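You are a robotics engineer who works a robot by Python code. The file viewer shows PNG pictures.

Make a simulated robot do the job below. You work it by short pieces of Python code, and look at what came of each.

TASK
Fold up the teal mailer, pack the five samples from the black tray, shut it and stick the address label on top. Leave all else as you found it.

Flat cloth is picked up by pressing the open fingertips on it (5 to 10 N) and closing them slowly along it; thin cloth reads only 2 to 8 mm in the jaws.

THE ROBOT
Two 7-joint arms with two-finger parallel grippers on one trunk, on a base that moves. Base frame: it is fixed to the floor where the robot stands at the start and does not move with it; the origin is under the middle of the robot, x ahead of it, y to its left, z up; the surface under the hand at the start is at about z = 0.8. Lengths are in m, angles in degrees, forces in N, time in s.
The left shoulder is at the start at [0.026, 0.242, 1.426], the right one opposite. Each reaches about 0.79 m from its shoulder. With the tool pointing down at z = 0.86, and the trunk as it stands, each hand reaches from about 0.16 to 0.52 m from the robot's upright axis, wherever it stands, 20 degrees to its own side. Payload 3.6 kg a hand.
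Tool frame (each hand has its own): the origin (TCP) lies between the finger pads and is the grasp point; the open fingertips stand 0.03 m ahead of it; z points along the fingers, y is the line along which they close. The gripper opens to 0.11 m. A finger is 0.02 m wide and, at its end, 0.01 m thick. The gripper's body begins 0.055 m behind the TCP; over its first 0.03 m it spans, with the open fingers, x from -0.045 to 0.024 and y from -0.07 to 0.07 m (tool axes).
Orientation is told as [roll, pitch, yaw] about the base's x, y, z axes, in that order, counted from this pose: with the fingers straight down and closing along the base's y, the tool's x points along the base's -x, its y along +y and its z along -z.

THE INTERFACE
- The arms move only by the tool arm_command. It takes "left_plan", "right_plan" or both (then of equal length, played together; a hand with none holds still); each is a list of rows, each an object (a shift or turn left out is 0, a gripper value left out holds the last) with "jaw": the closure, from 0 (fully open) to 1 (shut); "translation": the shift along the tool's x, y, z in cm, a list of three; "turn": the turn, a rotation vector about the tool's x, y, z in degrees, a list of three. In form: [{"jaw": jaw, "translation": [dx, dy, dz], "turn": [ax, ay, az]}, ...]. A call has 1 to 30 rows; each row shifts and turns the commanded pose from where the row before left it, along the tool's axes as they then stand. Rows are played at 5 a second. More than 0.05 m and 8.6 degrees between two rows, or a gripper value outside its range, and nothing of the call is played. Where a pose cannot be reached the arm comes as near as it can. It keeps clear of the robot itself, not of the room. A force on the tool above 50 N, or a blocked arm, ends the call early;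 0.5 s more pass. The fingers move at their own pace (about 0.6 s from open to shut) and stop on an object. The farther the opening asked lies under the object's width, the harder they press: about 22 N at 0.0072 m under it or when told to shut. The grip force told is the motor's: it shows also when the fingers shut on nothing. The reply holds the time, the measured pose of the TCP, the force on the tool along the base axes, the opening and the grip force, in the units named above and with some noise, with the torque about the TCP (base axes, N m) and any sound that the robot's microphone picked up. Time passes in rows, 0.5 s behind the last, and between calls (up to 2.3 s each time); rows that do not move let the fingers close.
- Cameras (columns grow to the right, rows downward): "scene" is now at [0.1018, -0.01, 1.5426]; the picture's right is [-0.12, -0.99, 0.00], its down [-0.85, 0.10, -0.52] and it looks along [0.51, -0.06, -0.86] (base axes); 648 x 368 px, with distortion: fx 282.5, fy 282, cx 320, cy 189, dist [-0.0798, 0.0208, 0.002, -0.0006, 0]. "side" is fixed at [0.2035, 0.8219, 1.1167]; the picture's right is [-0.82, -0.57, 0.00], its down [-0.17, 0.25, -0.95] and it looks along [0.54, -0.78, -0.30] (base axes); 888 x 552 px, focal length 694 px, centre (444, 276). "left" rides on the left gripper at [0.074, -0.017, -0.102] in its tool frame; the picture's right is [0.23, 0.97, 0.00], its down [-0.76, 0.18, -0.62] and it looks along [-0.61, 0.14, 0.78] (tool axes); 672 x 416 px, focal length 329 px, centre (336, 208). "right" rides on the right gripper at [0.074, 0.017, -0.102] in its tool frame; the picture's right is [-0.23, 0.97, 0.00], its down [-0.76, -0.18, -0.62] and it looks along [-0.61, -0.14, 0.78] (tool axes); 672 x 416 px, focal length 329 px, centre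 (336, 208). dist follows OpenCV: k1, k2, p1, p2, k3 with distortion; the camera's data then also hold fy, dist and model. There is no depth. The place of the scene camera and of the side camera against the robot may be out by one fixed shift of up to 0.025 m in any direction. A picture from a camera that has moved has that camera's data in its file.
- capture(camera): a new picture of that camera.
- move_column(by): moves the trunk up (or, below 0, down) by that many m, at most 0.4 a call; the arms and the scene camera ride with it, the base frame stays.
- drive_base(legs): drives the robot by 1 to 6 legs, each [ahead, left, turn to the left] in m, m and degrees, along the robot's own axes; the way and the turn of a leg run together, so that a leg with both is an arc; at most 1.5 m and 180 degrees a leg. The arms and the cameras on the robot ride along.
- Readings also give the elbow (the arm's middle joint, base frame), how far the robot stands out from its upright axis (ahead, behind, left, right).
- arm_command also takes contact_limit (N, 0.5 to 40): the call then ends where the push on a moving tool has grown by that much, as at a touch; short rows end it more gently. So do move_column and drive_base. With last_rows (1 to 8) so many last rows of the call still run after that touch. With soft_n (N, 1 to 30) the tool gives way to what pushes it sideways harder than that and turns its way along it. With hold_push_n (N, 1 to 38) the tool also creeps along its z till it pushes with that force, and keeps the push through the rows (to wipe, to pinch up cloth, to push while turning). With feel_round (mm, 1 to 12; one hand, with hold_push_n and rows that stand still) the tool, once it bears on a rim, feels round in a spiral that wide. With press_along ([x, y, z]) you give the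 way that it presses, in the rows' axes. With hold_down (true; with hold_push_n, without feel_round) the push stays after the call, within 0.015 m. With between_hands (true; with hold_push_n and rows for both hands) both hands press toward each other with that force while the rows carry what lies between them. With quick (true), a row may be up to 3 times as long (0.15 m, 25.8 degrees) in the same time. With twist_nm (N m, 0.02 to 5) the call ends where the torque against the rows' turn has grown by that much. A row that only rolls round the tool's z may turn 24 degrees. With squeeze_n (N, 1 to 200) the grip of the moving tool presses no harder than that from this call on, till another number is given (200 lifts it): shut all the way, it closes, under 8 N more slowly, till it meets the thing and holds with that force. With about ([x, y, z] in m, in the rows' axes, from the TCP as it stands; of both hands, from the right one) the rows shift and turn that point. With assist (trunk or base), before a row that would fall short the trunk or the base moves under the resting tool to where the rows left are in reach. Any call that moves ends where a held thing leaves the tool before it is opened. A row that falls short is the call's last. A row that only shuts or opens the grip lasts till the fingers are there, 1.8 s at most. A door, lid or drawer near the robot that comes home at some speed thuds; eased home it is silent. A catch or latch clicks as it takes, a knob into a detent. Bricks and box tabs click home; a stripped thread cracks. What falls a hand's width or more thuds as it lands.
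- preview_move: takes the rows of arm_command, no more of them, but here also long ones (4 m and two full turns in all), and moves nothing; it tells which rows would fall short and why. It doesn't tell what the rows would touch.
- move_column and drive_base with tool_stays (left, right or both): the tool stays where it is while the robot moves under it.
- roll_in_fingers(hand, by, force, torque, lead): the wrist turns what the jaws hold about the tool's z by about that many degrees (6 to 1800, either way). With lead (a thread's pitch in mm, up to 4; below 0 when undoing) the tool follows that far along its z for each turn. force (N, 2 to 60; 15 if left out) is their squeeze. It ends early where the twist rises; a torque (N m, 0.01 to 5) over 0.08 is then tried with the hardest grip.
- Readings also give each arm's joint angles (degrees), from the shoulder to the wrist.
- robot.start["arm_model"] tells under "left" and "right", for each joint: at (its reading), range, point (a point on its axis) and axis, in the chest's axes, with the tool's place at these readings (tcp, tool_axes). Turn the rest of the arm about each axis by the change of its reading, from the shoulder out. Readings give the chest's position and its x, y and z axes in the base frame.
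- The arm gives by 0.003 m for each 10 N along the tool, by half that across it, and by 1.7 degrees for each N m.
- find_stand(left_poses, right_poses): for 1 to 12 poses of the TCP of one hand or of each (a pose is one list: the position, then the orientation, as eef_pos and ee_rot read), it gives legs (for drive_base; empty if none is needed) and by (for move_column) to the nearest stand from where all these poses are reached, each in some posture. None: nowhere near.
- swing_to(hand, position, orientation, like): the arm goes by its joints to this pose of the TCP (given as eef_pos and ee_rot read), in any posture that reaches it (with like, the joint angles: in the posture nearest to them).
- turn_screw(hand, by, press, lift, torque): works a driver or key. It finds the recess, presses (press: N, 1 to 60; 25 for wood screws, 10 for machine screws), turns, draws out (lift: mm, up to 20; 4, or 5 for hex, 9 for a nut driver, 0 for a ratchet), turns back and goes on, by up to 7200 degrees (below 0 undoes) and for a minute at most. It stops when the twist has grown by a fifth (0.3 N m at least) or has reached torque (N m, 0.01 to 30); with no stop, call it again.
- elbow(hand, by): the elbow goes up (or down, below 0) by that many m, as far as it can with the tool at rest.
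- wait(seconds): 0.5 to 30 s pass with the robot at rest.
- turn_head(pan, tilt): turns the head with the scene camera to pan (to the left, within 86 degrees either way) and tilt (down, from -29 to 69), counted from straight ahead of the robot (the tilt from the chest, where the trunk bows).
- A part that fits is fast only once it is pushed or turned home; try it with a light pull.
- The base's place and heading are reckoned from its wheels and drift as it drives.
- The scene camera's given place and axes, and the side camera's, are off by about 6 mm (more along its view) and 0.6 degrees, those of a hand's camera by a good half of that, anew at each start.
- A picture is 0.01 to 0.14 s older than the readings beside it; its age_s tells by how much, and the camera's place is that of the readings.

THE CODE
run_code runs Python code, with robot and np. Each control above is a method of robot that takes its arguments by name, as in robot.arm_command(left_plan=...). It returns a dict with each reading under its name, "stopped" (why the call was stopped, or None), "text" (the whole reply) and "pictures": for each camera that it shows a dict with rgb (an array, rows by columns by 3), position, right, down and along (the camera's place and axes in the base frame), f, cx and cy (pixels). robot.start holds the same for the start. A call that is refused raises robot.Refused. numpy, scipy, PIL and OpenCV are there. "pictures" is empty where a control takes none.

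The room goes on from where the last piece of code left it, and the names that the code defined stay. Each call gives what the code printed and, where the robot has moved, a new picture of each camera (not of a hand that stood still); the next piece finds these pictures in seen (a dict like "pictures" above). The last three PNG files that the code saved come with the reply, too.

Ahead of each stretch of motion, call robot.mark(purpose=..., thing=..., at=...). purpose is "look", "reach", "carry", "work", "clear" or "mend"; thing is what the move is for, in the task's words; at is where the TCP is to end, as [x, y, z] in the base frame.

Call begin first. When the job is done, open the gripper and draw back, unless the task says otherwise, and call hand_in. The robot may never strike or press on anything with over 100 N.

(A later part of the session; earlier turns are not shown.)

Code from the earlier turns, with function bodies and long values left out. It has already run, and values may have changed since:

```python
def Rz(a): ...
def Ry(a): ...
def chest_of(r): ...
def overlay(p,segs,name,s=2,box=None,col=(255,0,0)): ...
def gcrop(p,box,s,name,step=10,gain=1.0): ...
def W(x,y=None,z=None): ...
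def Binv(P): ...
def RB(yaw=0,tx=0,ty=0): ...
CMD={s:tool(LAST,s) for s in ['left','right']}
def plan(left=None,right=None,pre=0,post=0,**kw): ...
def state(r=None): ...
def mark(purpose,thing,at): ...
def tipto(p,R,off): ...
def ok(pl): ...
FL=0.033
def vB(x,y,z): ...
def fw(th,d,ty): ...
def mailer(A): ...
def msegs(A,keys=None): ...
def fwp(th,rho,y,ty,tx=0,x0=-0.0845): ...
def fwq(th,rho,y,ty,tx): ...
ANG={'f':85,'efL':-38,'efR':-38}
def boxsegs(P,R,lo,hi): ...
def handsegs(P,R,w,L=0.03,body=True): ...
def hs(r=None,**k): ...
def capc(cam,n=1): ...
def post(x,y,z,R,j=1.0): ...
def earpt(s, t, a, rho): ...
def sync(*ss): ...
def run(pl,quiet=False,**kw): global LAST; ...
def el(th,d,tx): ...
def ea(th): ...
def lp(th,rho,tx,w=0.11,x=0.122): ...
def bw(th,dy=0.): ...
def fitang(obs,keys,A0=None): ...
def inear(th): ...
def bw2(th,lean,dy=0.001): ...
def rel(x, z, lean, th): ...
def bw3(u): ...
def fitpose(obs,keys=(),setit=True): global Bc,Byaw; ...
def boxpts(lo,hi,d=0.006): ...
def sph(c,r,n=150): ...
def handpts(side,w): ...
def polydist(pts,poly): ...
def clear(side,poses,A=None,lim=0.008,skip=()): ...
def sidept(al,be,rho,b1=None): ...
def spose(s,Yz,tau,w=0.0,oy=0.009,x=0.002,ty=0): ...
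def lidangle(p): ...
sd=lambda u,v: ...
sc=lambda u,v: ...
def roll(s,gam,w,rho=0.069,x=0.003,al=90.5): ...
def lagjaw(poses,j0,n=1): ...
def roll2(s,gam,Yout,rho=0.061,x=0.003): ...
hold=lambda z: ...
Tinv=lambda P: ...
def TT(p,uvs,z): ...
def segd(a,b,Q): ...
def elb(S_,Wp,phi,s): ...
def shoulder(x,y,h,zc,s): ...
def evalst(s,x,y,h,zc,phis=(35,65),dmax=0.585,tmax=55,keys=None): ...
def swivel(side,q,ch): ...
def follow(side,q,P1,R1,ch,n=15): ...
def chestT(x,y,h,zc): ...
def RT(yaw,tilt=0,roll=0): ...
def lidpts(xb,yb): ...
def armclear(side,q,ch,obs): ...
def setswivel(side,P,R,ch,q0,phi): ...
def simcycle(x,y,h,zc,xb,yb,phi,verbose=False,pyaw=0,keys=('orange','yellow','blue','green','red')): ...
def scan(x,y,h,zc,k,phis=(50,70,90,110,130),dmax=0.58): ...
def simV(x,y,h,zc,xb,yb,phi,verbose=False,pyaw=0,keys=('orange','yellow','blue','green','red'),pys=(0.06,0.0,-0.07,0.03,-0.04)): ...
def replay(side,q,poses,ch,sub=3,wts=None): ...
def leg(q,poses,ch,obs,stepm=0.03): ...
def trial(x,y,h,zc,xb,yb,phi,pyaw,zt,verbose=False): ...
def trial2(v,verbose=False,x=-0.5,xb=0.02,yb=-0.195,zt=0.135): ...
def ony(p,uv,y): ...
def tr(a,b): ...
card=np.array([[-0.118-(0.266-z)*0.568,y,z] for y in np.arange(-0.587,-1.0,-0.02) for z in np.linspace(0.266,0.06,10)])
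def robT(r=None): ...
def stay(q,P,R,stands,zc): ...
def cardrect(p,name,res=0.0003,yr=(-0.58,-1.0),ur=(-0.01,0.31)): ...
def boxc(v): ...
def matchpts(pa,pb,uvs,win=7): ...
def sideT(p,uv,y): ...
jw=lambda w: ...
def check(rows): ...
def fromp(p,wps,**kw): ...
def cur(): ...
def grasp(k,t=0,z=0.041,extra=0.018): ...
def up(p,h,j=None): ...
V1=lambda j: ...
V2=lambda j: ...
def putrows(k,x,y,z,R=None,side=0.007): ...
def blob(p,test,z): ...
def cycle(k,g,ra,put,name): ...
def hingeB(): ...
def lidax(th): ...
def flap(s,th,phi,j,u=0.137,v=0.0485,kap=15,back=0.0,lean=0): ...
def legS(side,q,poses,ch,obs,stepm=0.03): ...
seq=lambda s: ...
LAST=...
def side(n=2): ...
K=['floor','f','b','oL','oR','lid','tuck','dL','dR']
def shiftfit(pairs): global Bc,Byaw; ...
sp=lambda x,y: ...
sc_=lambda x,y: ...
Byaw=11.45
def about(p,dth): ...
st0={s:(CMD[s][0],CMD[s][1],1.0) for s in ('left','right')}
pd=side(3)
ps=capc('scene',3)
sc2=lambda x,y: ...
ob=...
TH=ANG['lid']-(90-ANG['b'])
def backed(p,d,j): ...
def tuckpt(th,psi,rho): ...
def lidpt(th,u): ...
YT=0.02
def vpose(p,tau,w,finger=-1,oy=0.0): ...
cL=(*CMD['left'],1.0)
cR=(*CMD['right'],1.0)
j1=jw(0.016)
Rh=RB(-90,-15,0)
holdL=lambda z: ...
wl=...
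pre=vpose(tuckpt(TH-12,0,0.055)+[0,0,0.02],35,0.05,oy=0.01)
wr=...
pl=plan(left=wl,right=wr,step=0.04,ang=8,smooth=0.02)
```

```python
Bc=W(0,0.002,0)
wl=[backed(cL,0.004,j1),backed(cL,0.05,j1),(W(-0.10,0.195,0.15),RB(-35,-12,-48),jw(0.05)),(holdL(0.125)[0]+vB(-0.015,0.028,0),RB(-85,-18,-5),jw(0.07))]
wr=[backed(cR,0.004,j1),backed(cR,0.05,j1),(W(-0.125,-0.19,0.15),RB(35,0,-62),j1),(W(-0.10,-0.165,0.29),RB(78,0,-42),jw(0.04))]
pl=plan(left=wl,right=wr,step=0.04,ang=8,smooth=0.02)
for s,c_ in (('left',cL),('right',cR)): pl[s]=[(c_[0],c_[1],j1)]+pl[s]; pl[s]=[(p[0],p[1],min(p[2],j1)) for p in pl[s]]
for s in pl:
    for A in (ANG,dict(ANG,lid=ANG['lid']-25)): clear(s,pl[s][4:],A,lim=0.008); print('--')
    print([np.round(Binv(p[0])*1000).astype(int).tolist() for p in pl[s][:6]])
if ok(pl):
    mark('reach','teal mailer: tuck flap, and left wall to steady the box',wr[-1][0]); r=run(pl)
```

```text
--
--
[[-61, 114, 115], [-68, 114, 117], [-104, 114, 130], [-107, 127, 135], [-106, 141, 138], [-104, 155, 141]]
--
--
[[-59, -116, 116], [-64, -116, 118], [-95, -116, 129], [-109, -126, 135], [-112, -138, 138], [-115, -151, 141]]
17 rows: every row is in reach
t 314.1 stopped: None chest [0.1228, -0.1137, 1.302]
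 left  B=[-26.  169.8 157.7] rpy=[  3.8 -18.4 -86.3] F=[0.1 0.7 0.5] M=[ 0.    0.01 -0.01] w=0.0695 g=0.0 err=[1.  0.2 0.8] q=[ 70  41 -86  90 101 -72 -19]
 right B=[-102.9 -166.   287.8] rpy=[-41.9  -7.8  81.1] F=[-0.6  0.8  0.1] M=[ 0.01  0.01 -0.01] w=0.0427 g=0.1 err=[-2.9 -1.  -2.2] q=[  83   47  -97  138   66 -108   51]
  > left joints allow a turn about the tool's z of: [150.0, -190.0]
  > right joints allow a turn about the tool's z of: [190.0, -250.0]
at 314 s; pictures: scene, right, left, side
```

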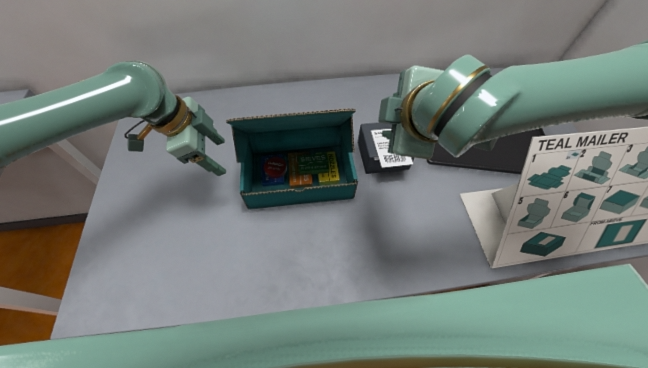

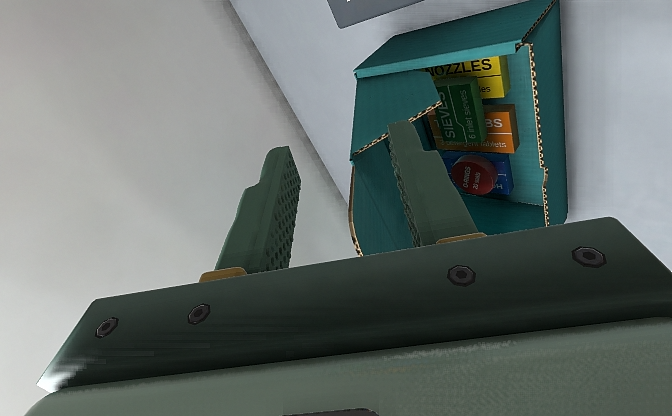

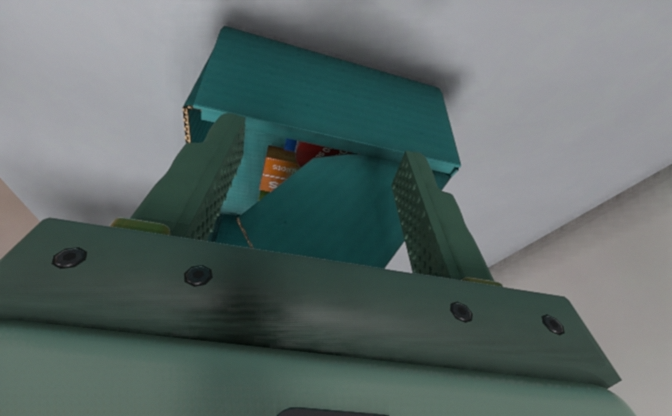

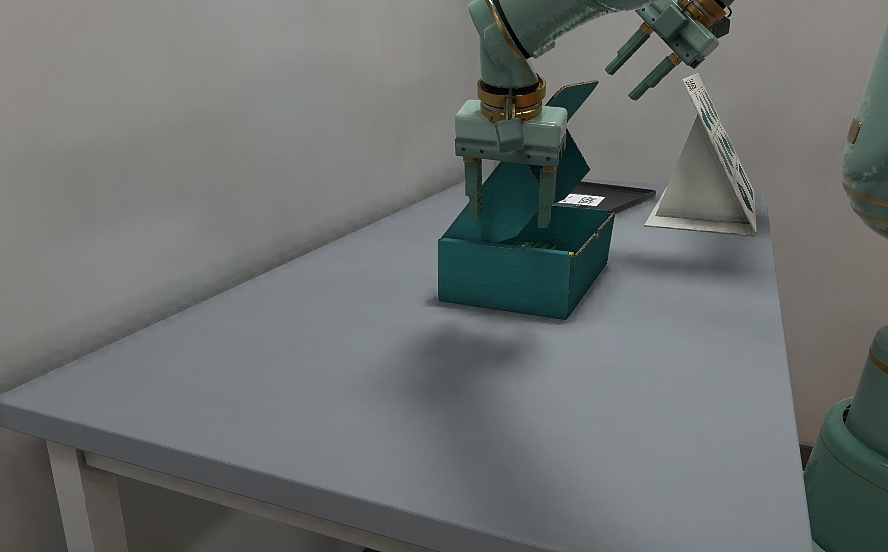

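```python
sync(); pd=side(3); ps=capc('scene',3); pl_=capc('left',3); pr=capc('right',3)
ANG.update(lid=39,b=88.5,dL=89,dR=89)
overlay(pl_,msegs(ANG,K+['iL']),'a.png',s=4,box=(170,10,480,270))
overlay(pr,msegs(ANG,K+['iR']),'b.png',s=4,box=(330,0,590,270))
overlay(pd,msegs(ANG,K),'c.png',s=4,box=(420,70,640,330))
```

```text
at 314 s; pictures: a.png, b.png, c.png
```

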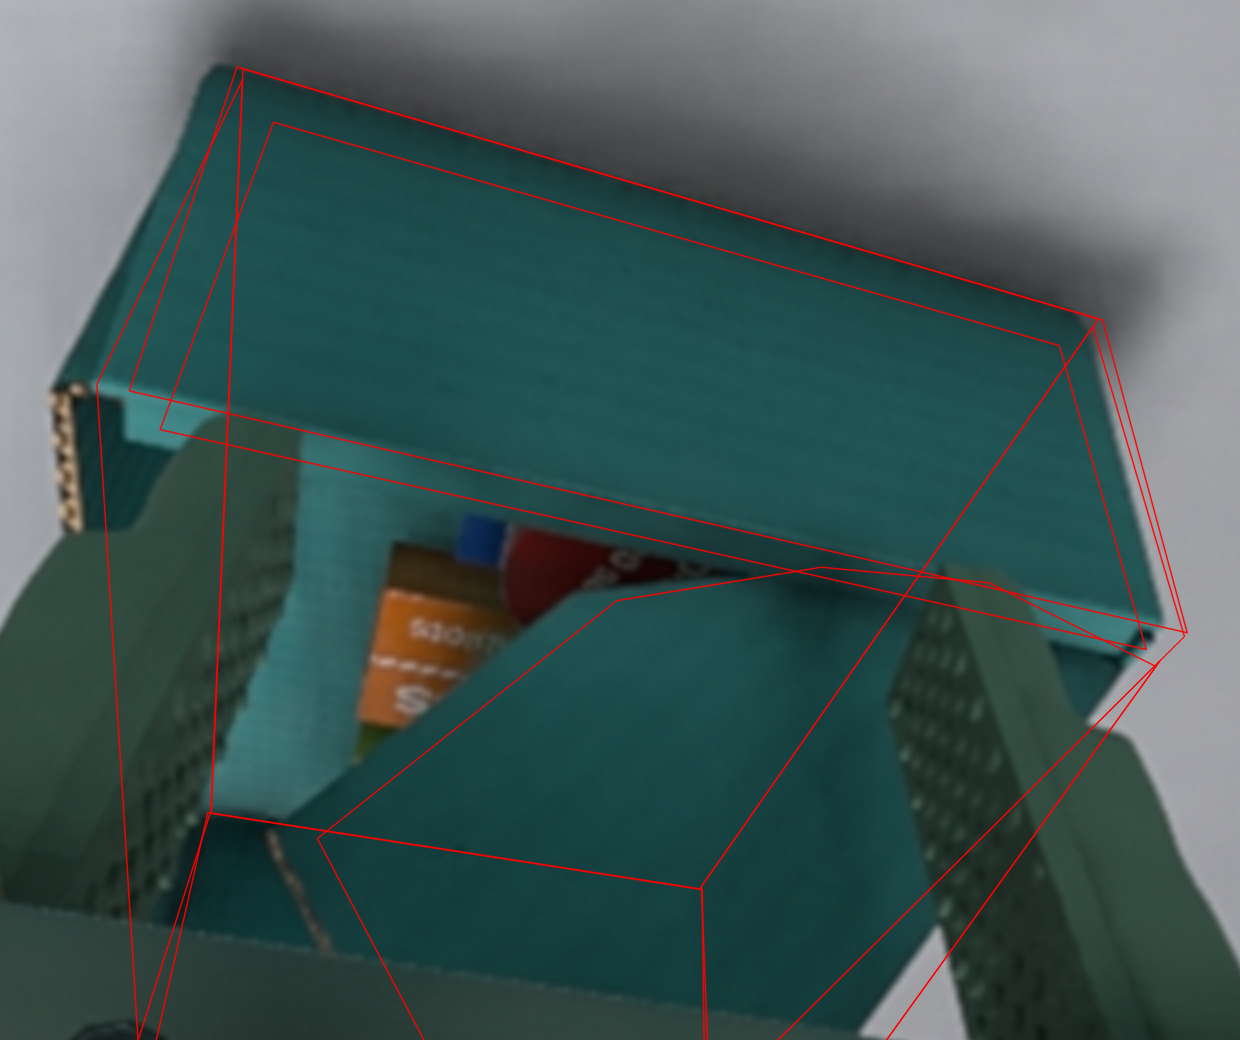

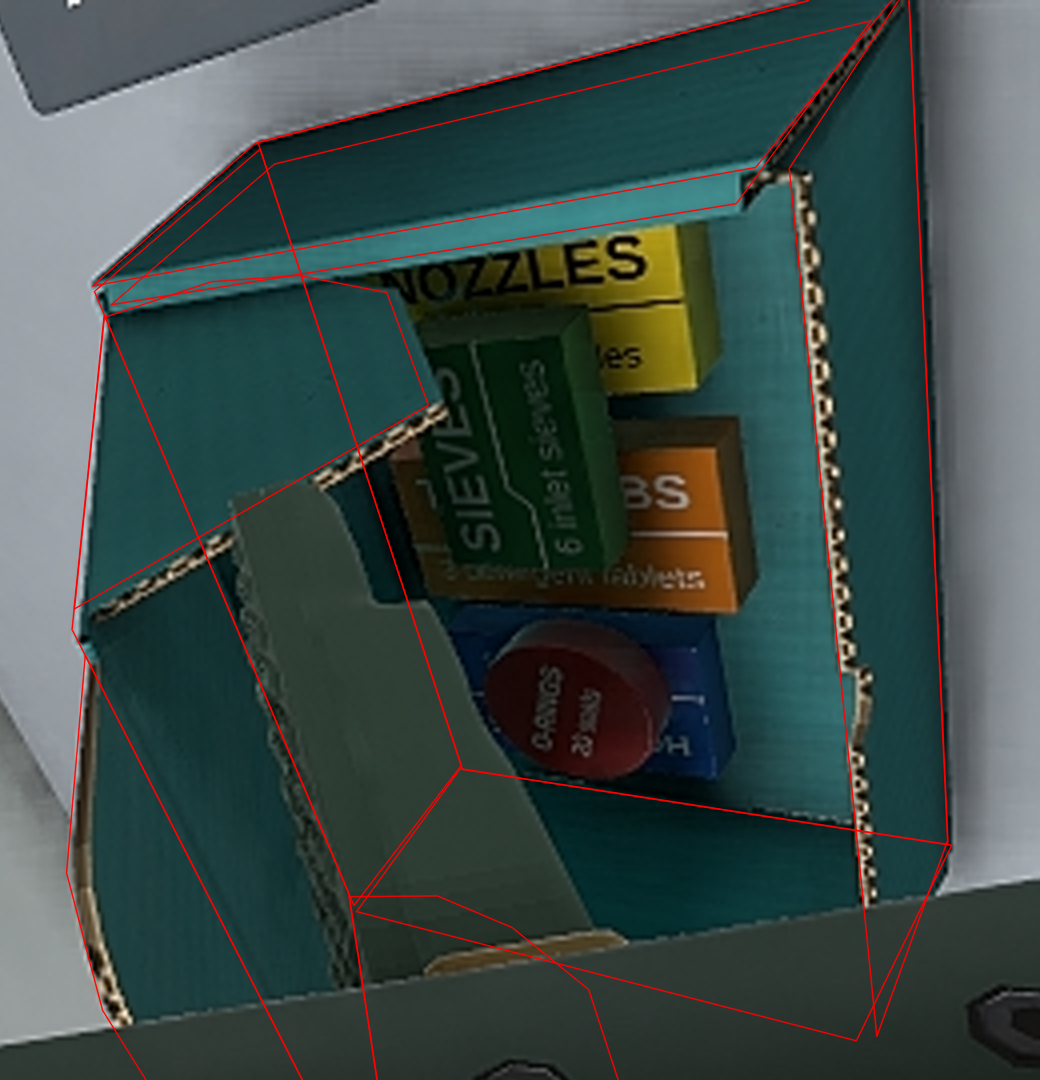

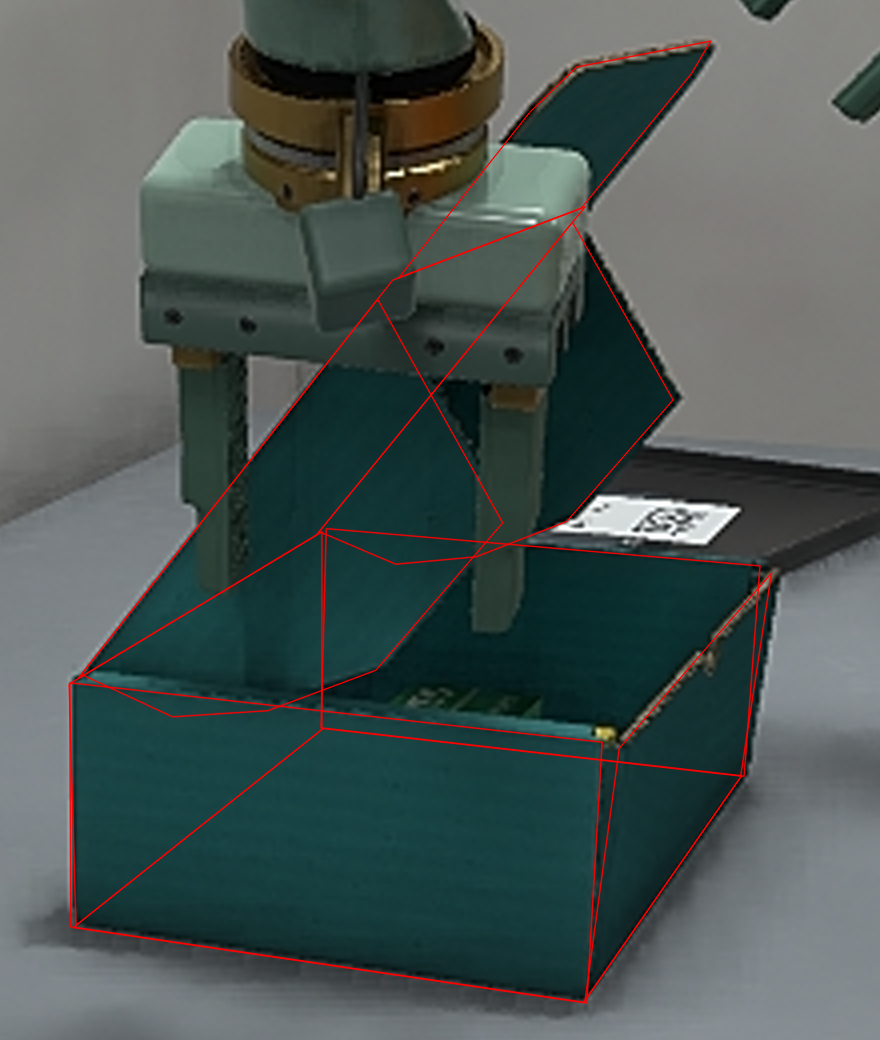

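```python
Bc=W(-0.002,0,0); Byaw+=0.4; ANG.update(lid=39.5,b=88.5,f=85.5)
Rh=RB(-90,-22,0); holdL=lambda z,y=0.1325:(tipto(W(-0.015,y,z),Rh,[0,0,FL]),Rh,jw(0.07))
WV=0.056; TAU=39
def fold(th,psi,off=0.0,y=None,tau=TAU):
    g=th+psi; oy=0.008*np.clip((90+tau+4-g)/8,0,1); t=np.radians(g)
    p=tuckpt(th,psi,0.055+oy*1.1)+off*np.array([np.cos(t),0,np.sin(t)]); P,R,j=vpose(p,tau,WV,oy=oy)
    return (P+(vB(0,y-YT,0) if y is not None else 0),R,j)
ra=plan(right=[fold(38,0,0.035,y=-0.135),fold(38,0,0.022,y=-0.02),fold(38,0,0.008)],step=0.04,smooth=0.02)['right']
la=plan(left=[holdL(0.10,0.136),holdL(0.087)],step=0.025)['left']+[holdL(0.083,0.1322),holdL(0.0795,0.1316),holdL(0.0773,0.1312)]
FP=[(42,4),(48,9),(53,15),(55,26),(56,40),(56.3,55),(56.6,70),(57,84),(57,96),(57,103),(57,106)]
rf=[fold(*a) for a in FP]
n=max(len(ra),len(la)); la+=[la[-1]]*(n-len(la)); ra=[ra[0]]*(n-len(ra))+ra
pl={'left':la+[la[-1]]*len(rf),'right':ra+rf}
print('left'); clear('left',la[-4:],ANG,lim=0.005,skip=('oL','iL','efL','ebL'))
print('right'); clear('right',ra,ANG,lim=0.006)
clear('right',rf,[dict(ANG,lid=a+1.5,tuck=b) for a,b in FP],lim=0.004,skip=(('f','tuck'),))
for s in pl:
    q,c,em,mg,rate=legS(s,np.array(LAST[s+'_joint angles']),pl[s],chest_of(LAST),[card]); print(s,np.round(q),np.round(c*1000),round(em,4),mg,int(rate))
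if ok(pl):
    mark('reach','teal mailer: tuck flap, and left wall to steady the box',ra[-1][0]); r=run({'left':la,'right':ra})
    if not r['stopped'] and r['left_force'][2]>12:
        mark('work','teal mailer: fold the tuck flap under',rf[-1][0]); r=run({'right':rf})
```

```text
left
0 [-15. 132.  83.] f+/dL 2
1 [-15. 132.  80.] f+/dL 2
2 [-15. 131.  77.] f+/dL 1, body/dL 5
3 [-15. 131.  77.] f+/dL 1, body/dL 5
right
7 [-19.  20. 292.] f+/tuck 6
6 [-75.  20. 160.] f-/lid 4
7 [-66.  20. 149.] f-/lid -1
8 [-56.  20. 143.] f-/lid -1
9 [-50.  20. 140.] f-/lid -1
10 [-48.  20. 139.] f-/lid -1
left [ 65.  33. -85.  76. 107. -70. -34.] [546.] 0.0002 (55, 4) 2
right [  78.    7. -109.   99.   61.  -98.   47.] [137.] 0.0002 (6, 4) 5
19 rows: every row is in reach
t 316.7 stopped: None chest [0.1224, -0.1121, 1.302]
 left  B=[-12.9 144.3 111.2] rpy=[ -0.1 -22.  -89.7] F=[-0.6  1.2 10.2] M=[-0.14  0.08 -0.06] w=0.0695 g=0.1 err=[2.1 0.8 3.3] q=[ 65  33 -84  76 107 -71 -34]
 right B=[-39.1  21.4 319.2] rpy=[-38.7  -0.1  89.8] F=[ 0.1  0.8 -0.1] M=[-0.01 -0.01 -0.02] w=0.0555 g=0.1 err=[0.7 1.4 1.3] q=[  91   10  -94  104   83 -109   41]
  > left joints allow a turn about the tool's z of: [140.0, -240.0]
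  > right joints allow a turn about the tool's z of: [130.0, -210.0]
at 317 s; pictures: scene, right, left, side
```

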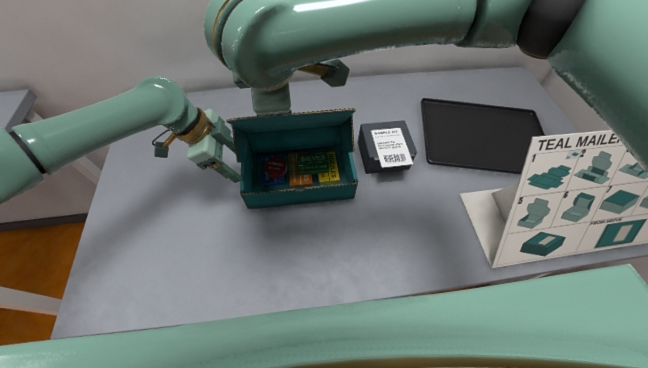

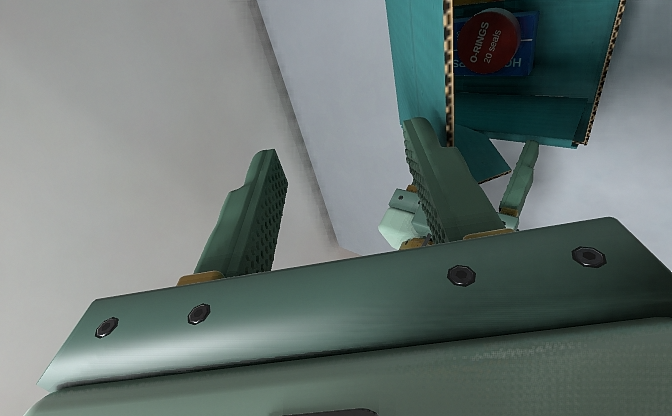

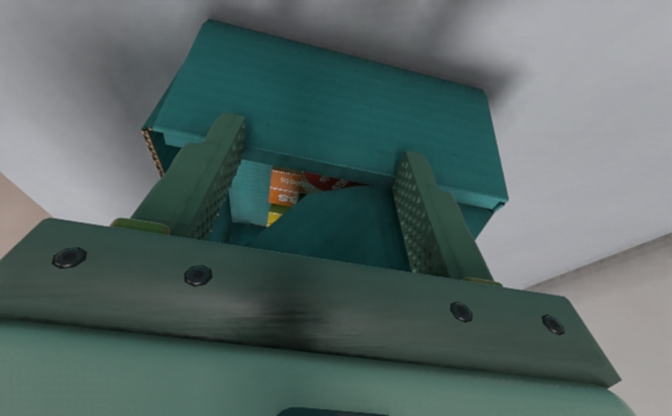

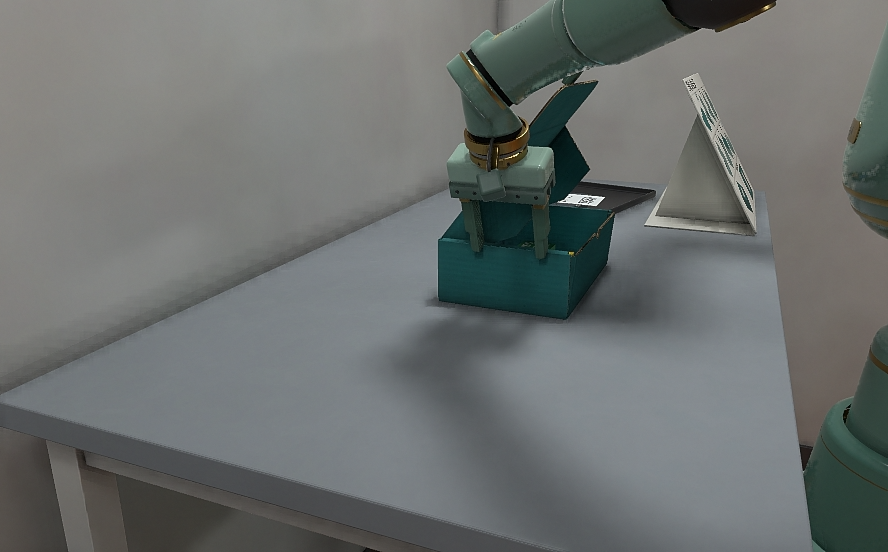

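```python
pr=capc('right',3); pd=side(3)
gcrop(pr,(440,90,620,230),7,'a.png',step=20,gain=1.8)
gcrop(pd,(430,215,600,290),8,'b.png',step=10,gain=1.8)
```

```text
at 317 s; pictures: a.png, b.png
```

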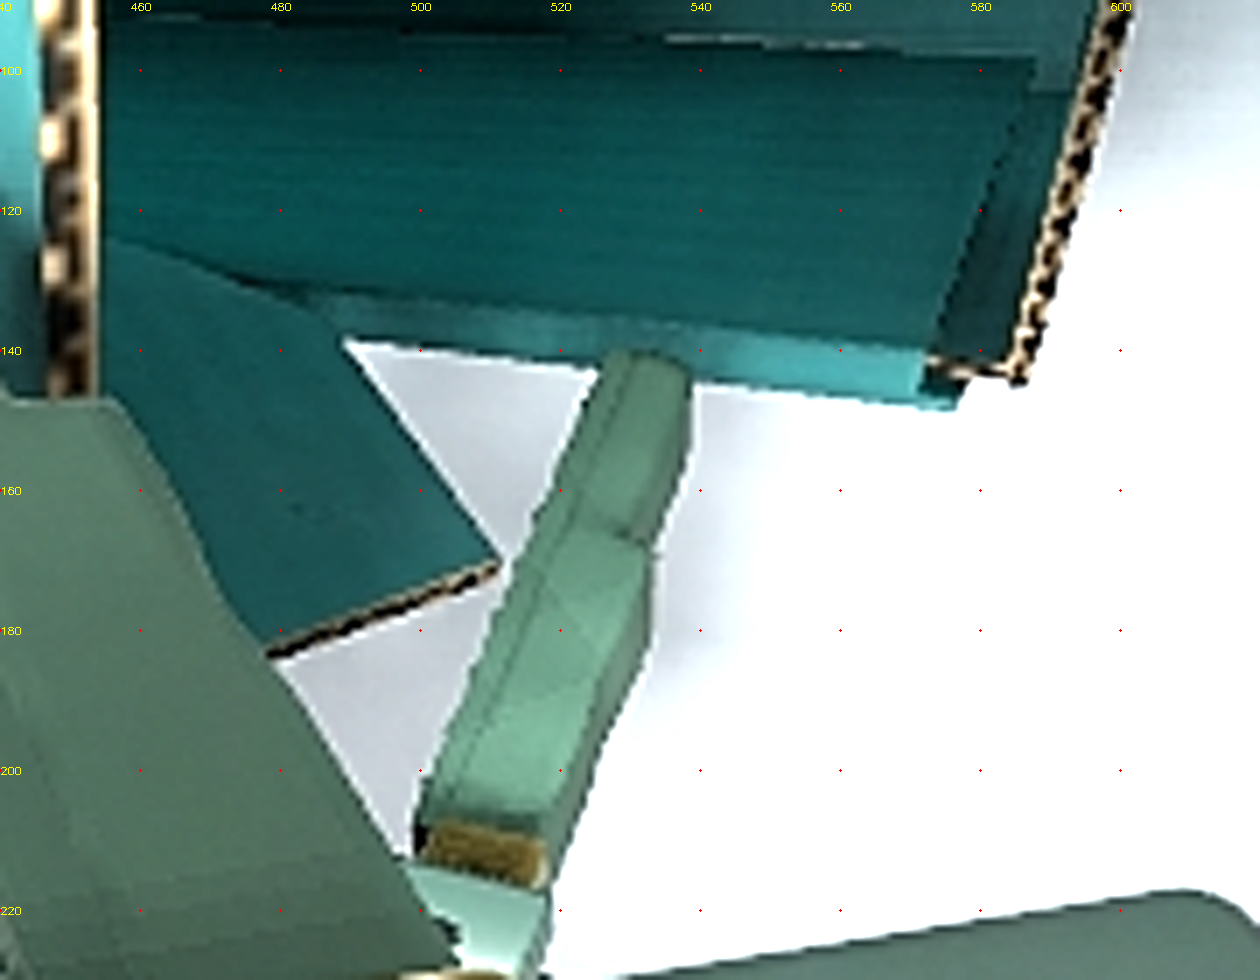

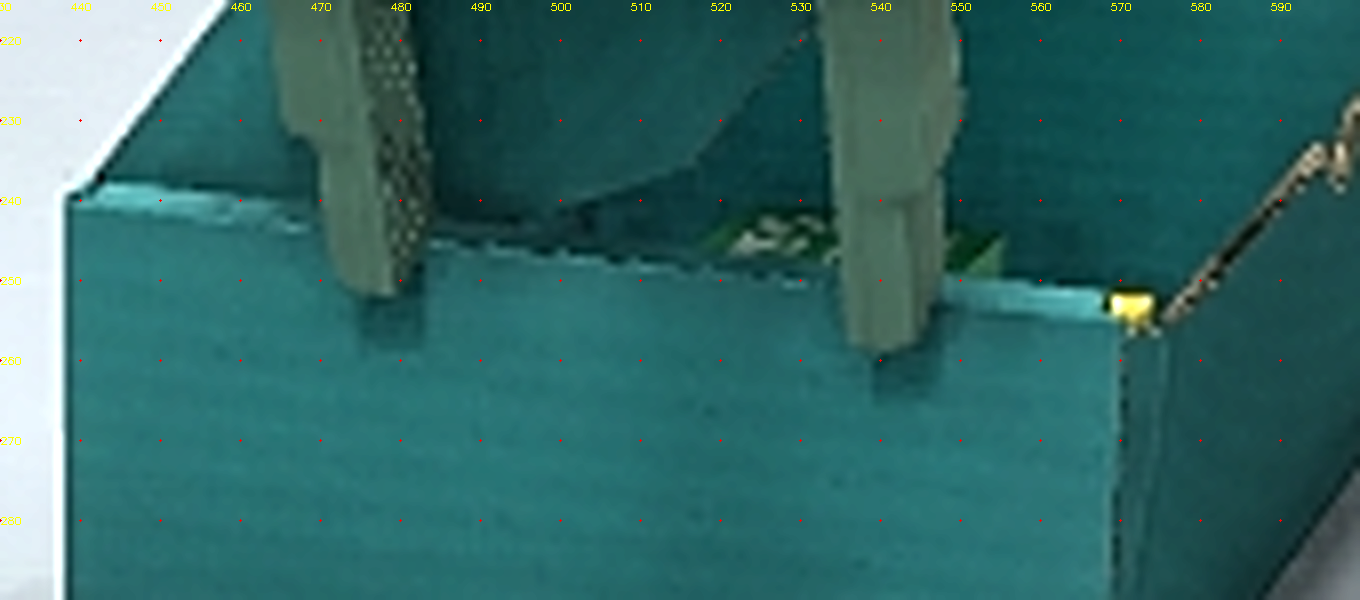

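```python
taus=[39,39,39,39.5,40.5,41.5,43,44,44.5,44.5,44.5]
rf=[fold(a,b,tau=t) for (a,b),t in zip(FP,taus)]
la=[holdL(0.075,0.1308),holdL(0.073,0.1304)]; la+=[la[-1]]*(len(rf)-2)
pl={'left':la,'right':rf}
if ok(pl):
    mark('work','teal mailer: fold the tuck flap under',rf[-1][0]); r=run(pl)
```

```text
11 rows: every row is in reach
t 319.4 stopped: None chest [0.122, -0.1121, 1.3021]
 left  B=[-14.2 144.4 111.5] rpy=[ -0.2 -22.5 -89.7] F=[ 1.6  2.9 17.3] M=[-0.24  0.18 -0.07] w=0.0695 g=0.1 err=[0.8 1.6 7.9] q=[ 65  33 -84  75 107 -71 -34]
 right B=[-71.8  21.2 165.5] rpy=[-44.1  -0.2  90. ] F=[-1.4 -0.1  0.9] M=[0.   0.05 0.01] w=0.0555 g=0.0 err=[0.7 1.2 1.2] q=[  77    6 -111  100   56 -101   52]
  > left joints allow a turn about the tool's z of: [140.0, -240.0]
  > right joints allow a turn about the tool's z of: [180.0, -250.0]
at 319 s; pictures: scene, right, side
```

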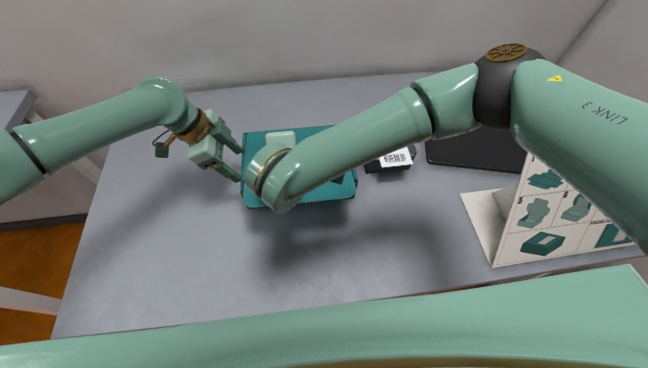

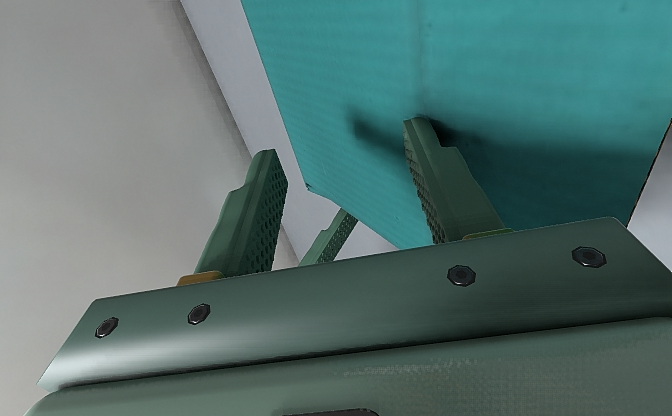

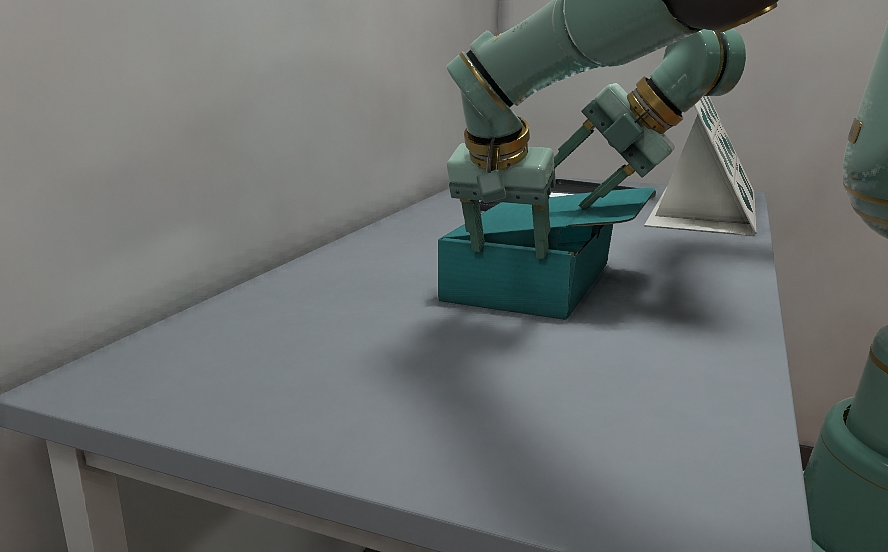

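```python
def polar(r_,a): return hingeB()+r_*lidax(a)[0]
def wall(p,tau,c=0.014,w=0.0):
    "back of the rear finger, c above its tip, at p"
    R=RB(90,0,-tau); return (tipto(W(p[0],YT,p[2]),R,[0,-(w/2+0.010),FL-c]),R,jw(w))
wr=[vpose(polar(0.170,68),42,WV,oy=0.006),vpose(polar(0.185,55),36,0.045,oy=0.006),vpose(polar(0.225,42),22,0.02,oy=0.006),vpose(polar(0.272,41),2,0.0,oy=0.006),wall(polar(0.275,50),-20,c=0.0)]
pl=plan(right=wr,step=0.03,ang=7.5,smooth=0.015)
clear('right',pl['right'][3:],dict(ANG,lid=50,tuck=8),lim=0.003)
q,c,em,mg,rate=legS('right',np.array(LAST['right_joint angles']),pl['right']+[wall(polar(0.24,56),-34)],chest_of(LAST),[card]); print(np.round(q),np.round(c*1000),round(em,4),mg,int(rate))
if ok(pl):
    mark('mend','teal mailer: new approach to the tuck flap',wr[-1][0]); r=run(pl)
```

```text
0 [-45.  20. 230.] f+/tuck 2
[  83.    0.  -95.   60.  155. -122.   12.] [142.] 0.0001 (9, 5) 11
12 rows: every row is in reach
t 322.3 stopped: None chest [0.1221, -0.1121, 1.3015]
 left  B=[-14.2 144.4 111.5] rpy=[ -0.2 -22.5 -89.7] F=[ 1.   2.4 16. ] M=[-0.23  0.18 -0.04] w=0.0695 g=0.1 err=[0.8 1.6 7.9] q=[ 65  33 -84  75 107 -71 -34]
 right B=[-121.9   21.3  295.8] rpy=[20.  -0.5 90. ] F=[-0.6 -0.3 -0.6] M=[-0.01  0.02 -0.01] w=0.0001 g=17.1 err=[0.2 1.3 1.3] q=[  92    6  -92   81  145 -112   21]
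  > right joints allow a turn about the tool's z of: [170.0, -230.0]
at 322 s; pictures: scene, right, side
```

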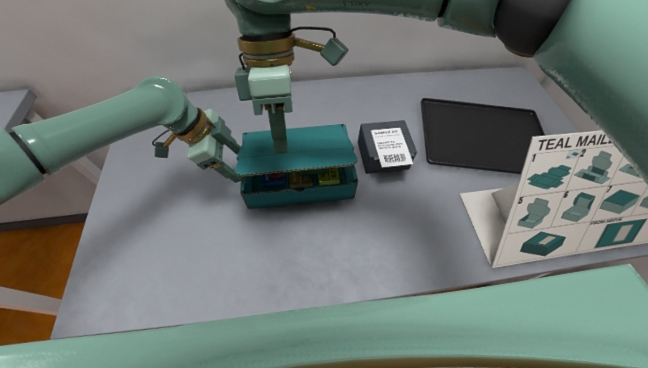

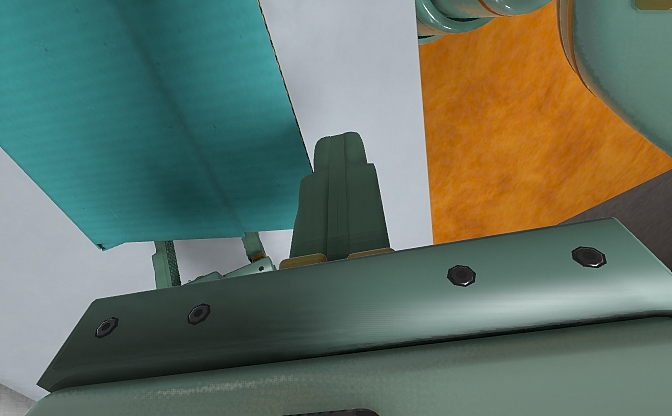

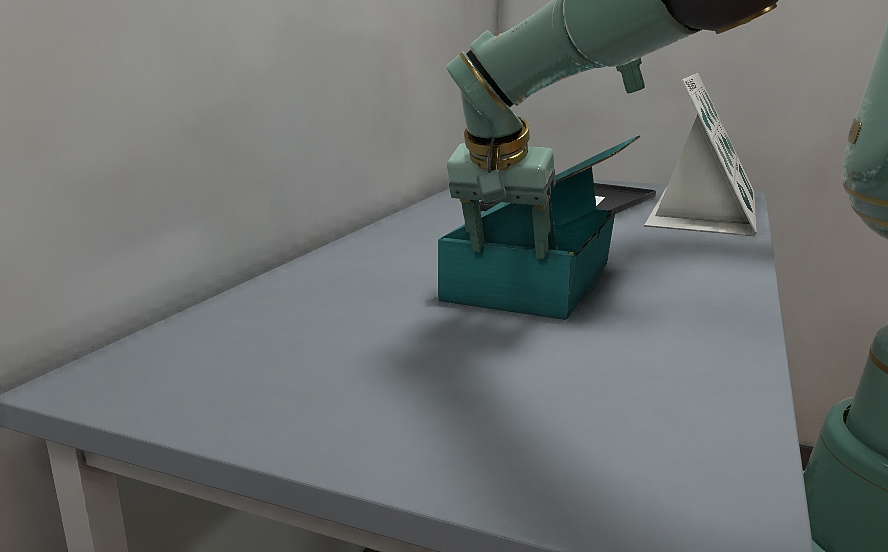

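```python
import inspect
state()
PS=capc('scene',2); PD=side(2); PR=capc('right',2); PL=capc('left',2)
ANG['lid']=59+(90-ANG['b']); ANG['tuck']=3
overlay(PD,msegs(ANG,K),'d.png',s=2)
overlay(PS,msegs(ANG,K),'s.png',s=2)
overlay(PR,msegs(ANG,K),'r.png',s=2)
```

```text
t 322.3 stopped: None chest [0.1221, -0.1121, 1.3015]
 left  B=[-14.2 144.4 111.5] rpy=[ -0.2 -22.5 -89.7] F=[ 1.   2.4 16. ] M=[-0.23  0.18 -0.04] w=0.0695 g=0.1 err=[0.8 1.6 7.9] q=[ 65  33 -84  75 107 -71 -34]
 right B=[-121.9   21.3  295.8] rpy=[20.  -0.5 90. ] F=[-0.6 -0.3 -0.6] M=[-0.01  0.02 -0.01] w=0.0001 g=17.1 err=[0.2 1.3 1.3] q=[  92    6  -92   81  145 -112   21]
  > right joints allow a turn about the tool's z of: [170.0, -230.0]
at 322 s; pictures: d.png, s.png, r.png
```

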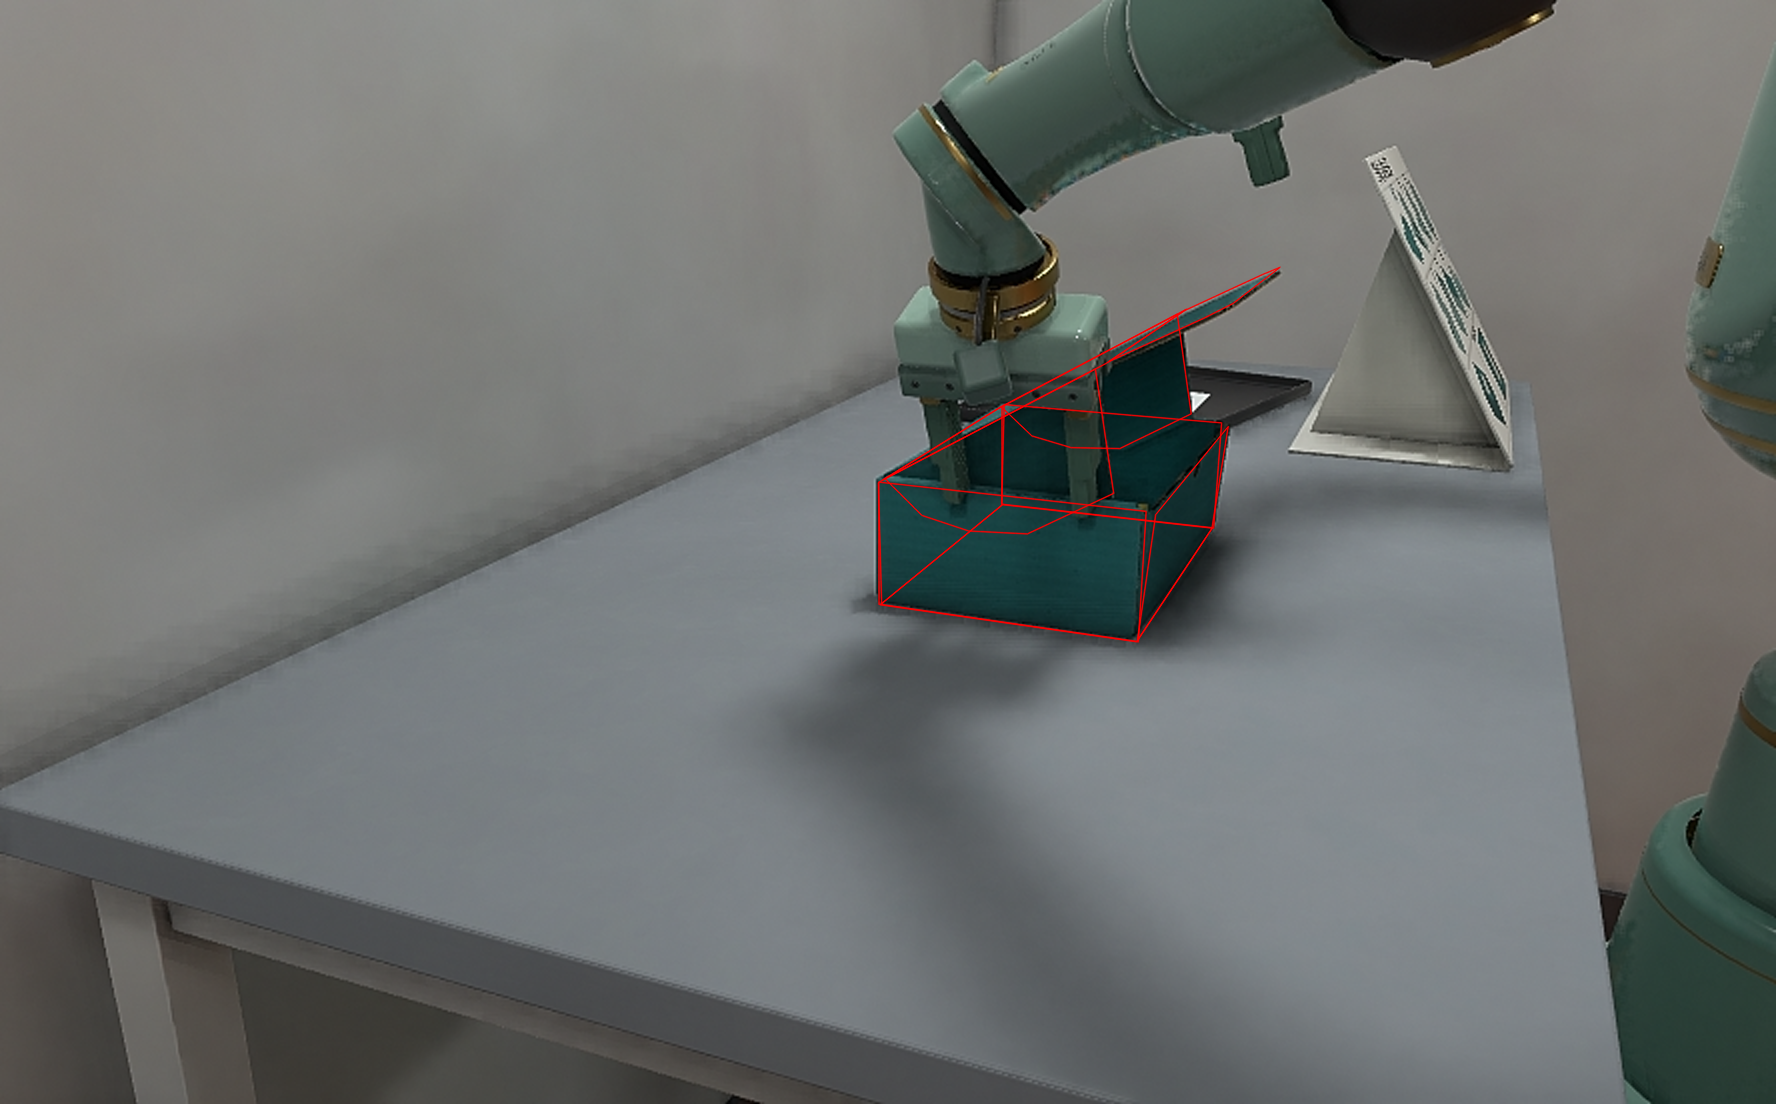

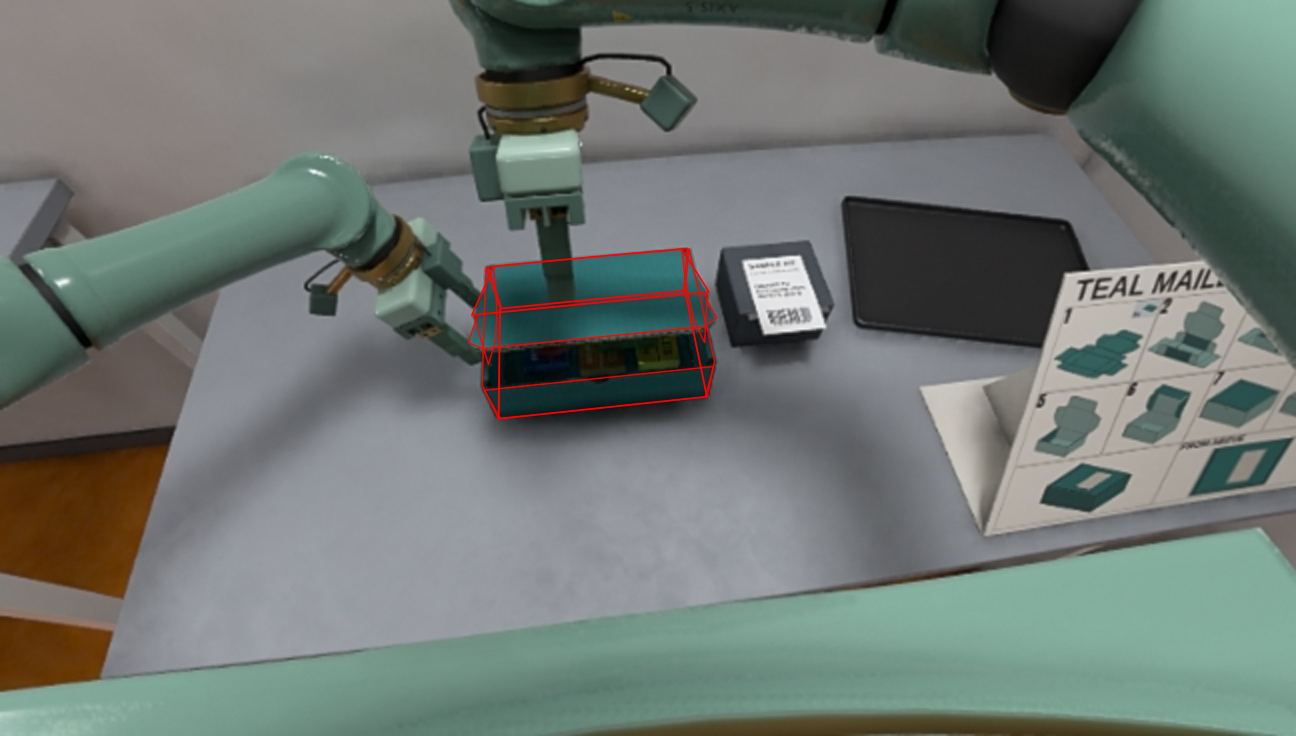

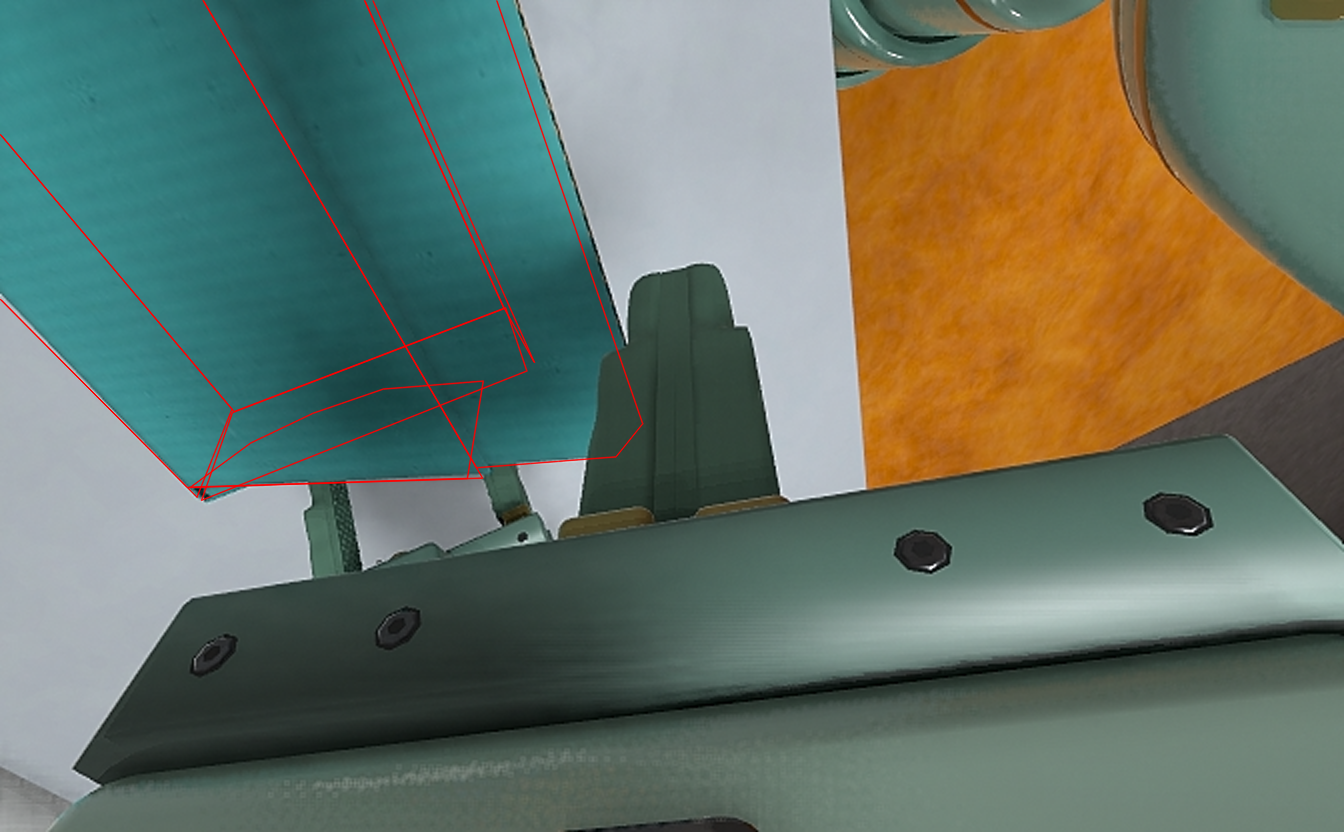

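```python
PD=side(4)
gcrop(PD,(420,115,660,265),6,'d.png',10,1.6)
overlay(PD,msegs(ANG,K),'d2.png',s=6,box=(420,115,660,265))
gcrop(PR,(180,0,340,250),4,'r.png',10,1.4)
```

```text
at 322 s; pictures: d.png, d2.png, r.png
```

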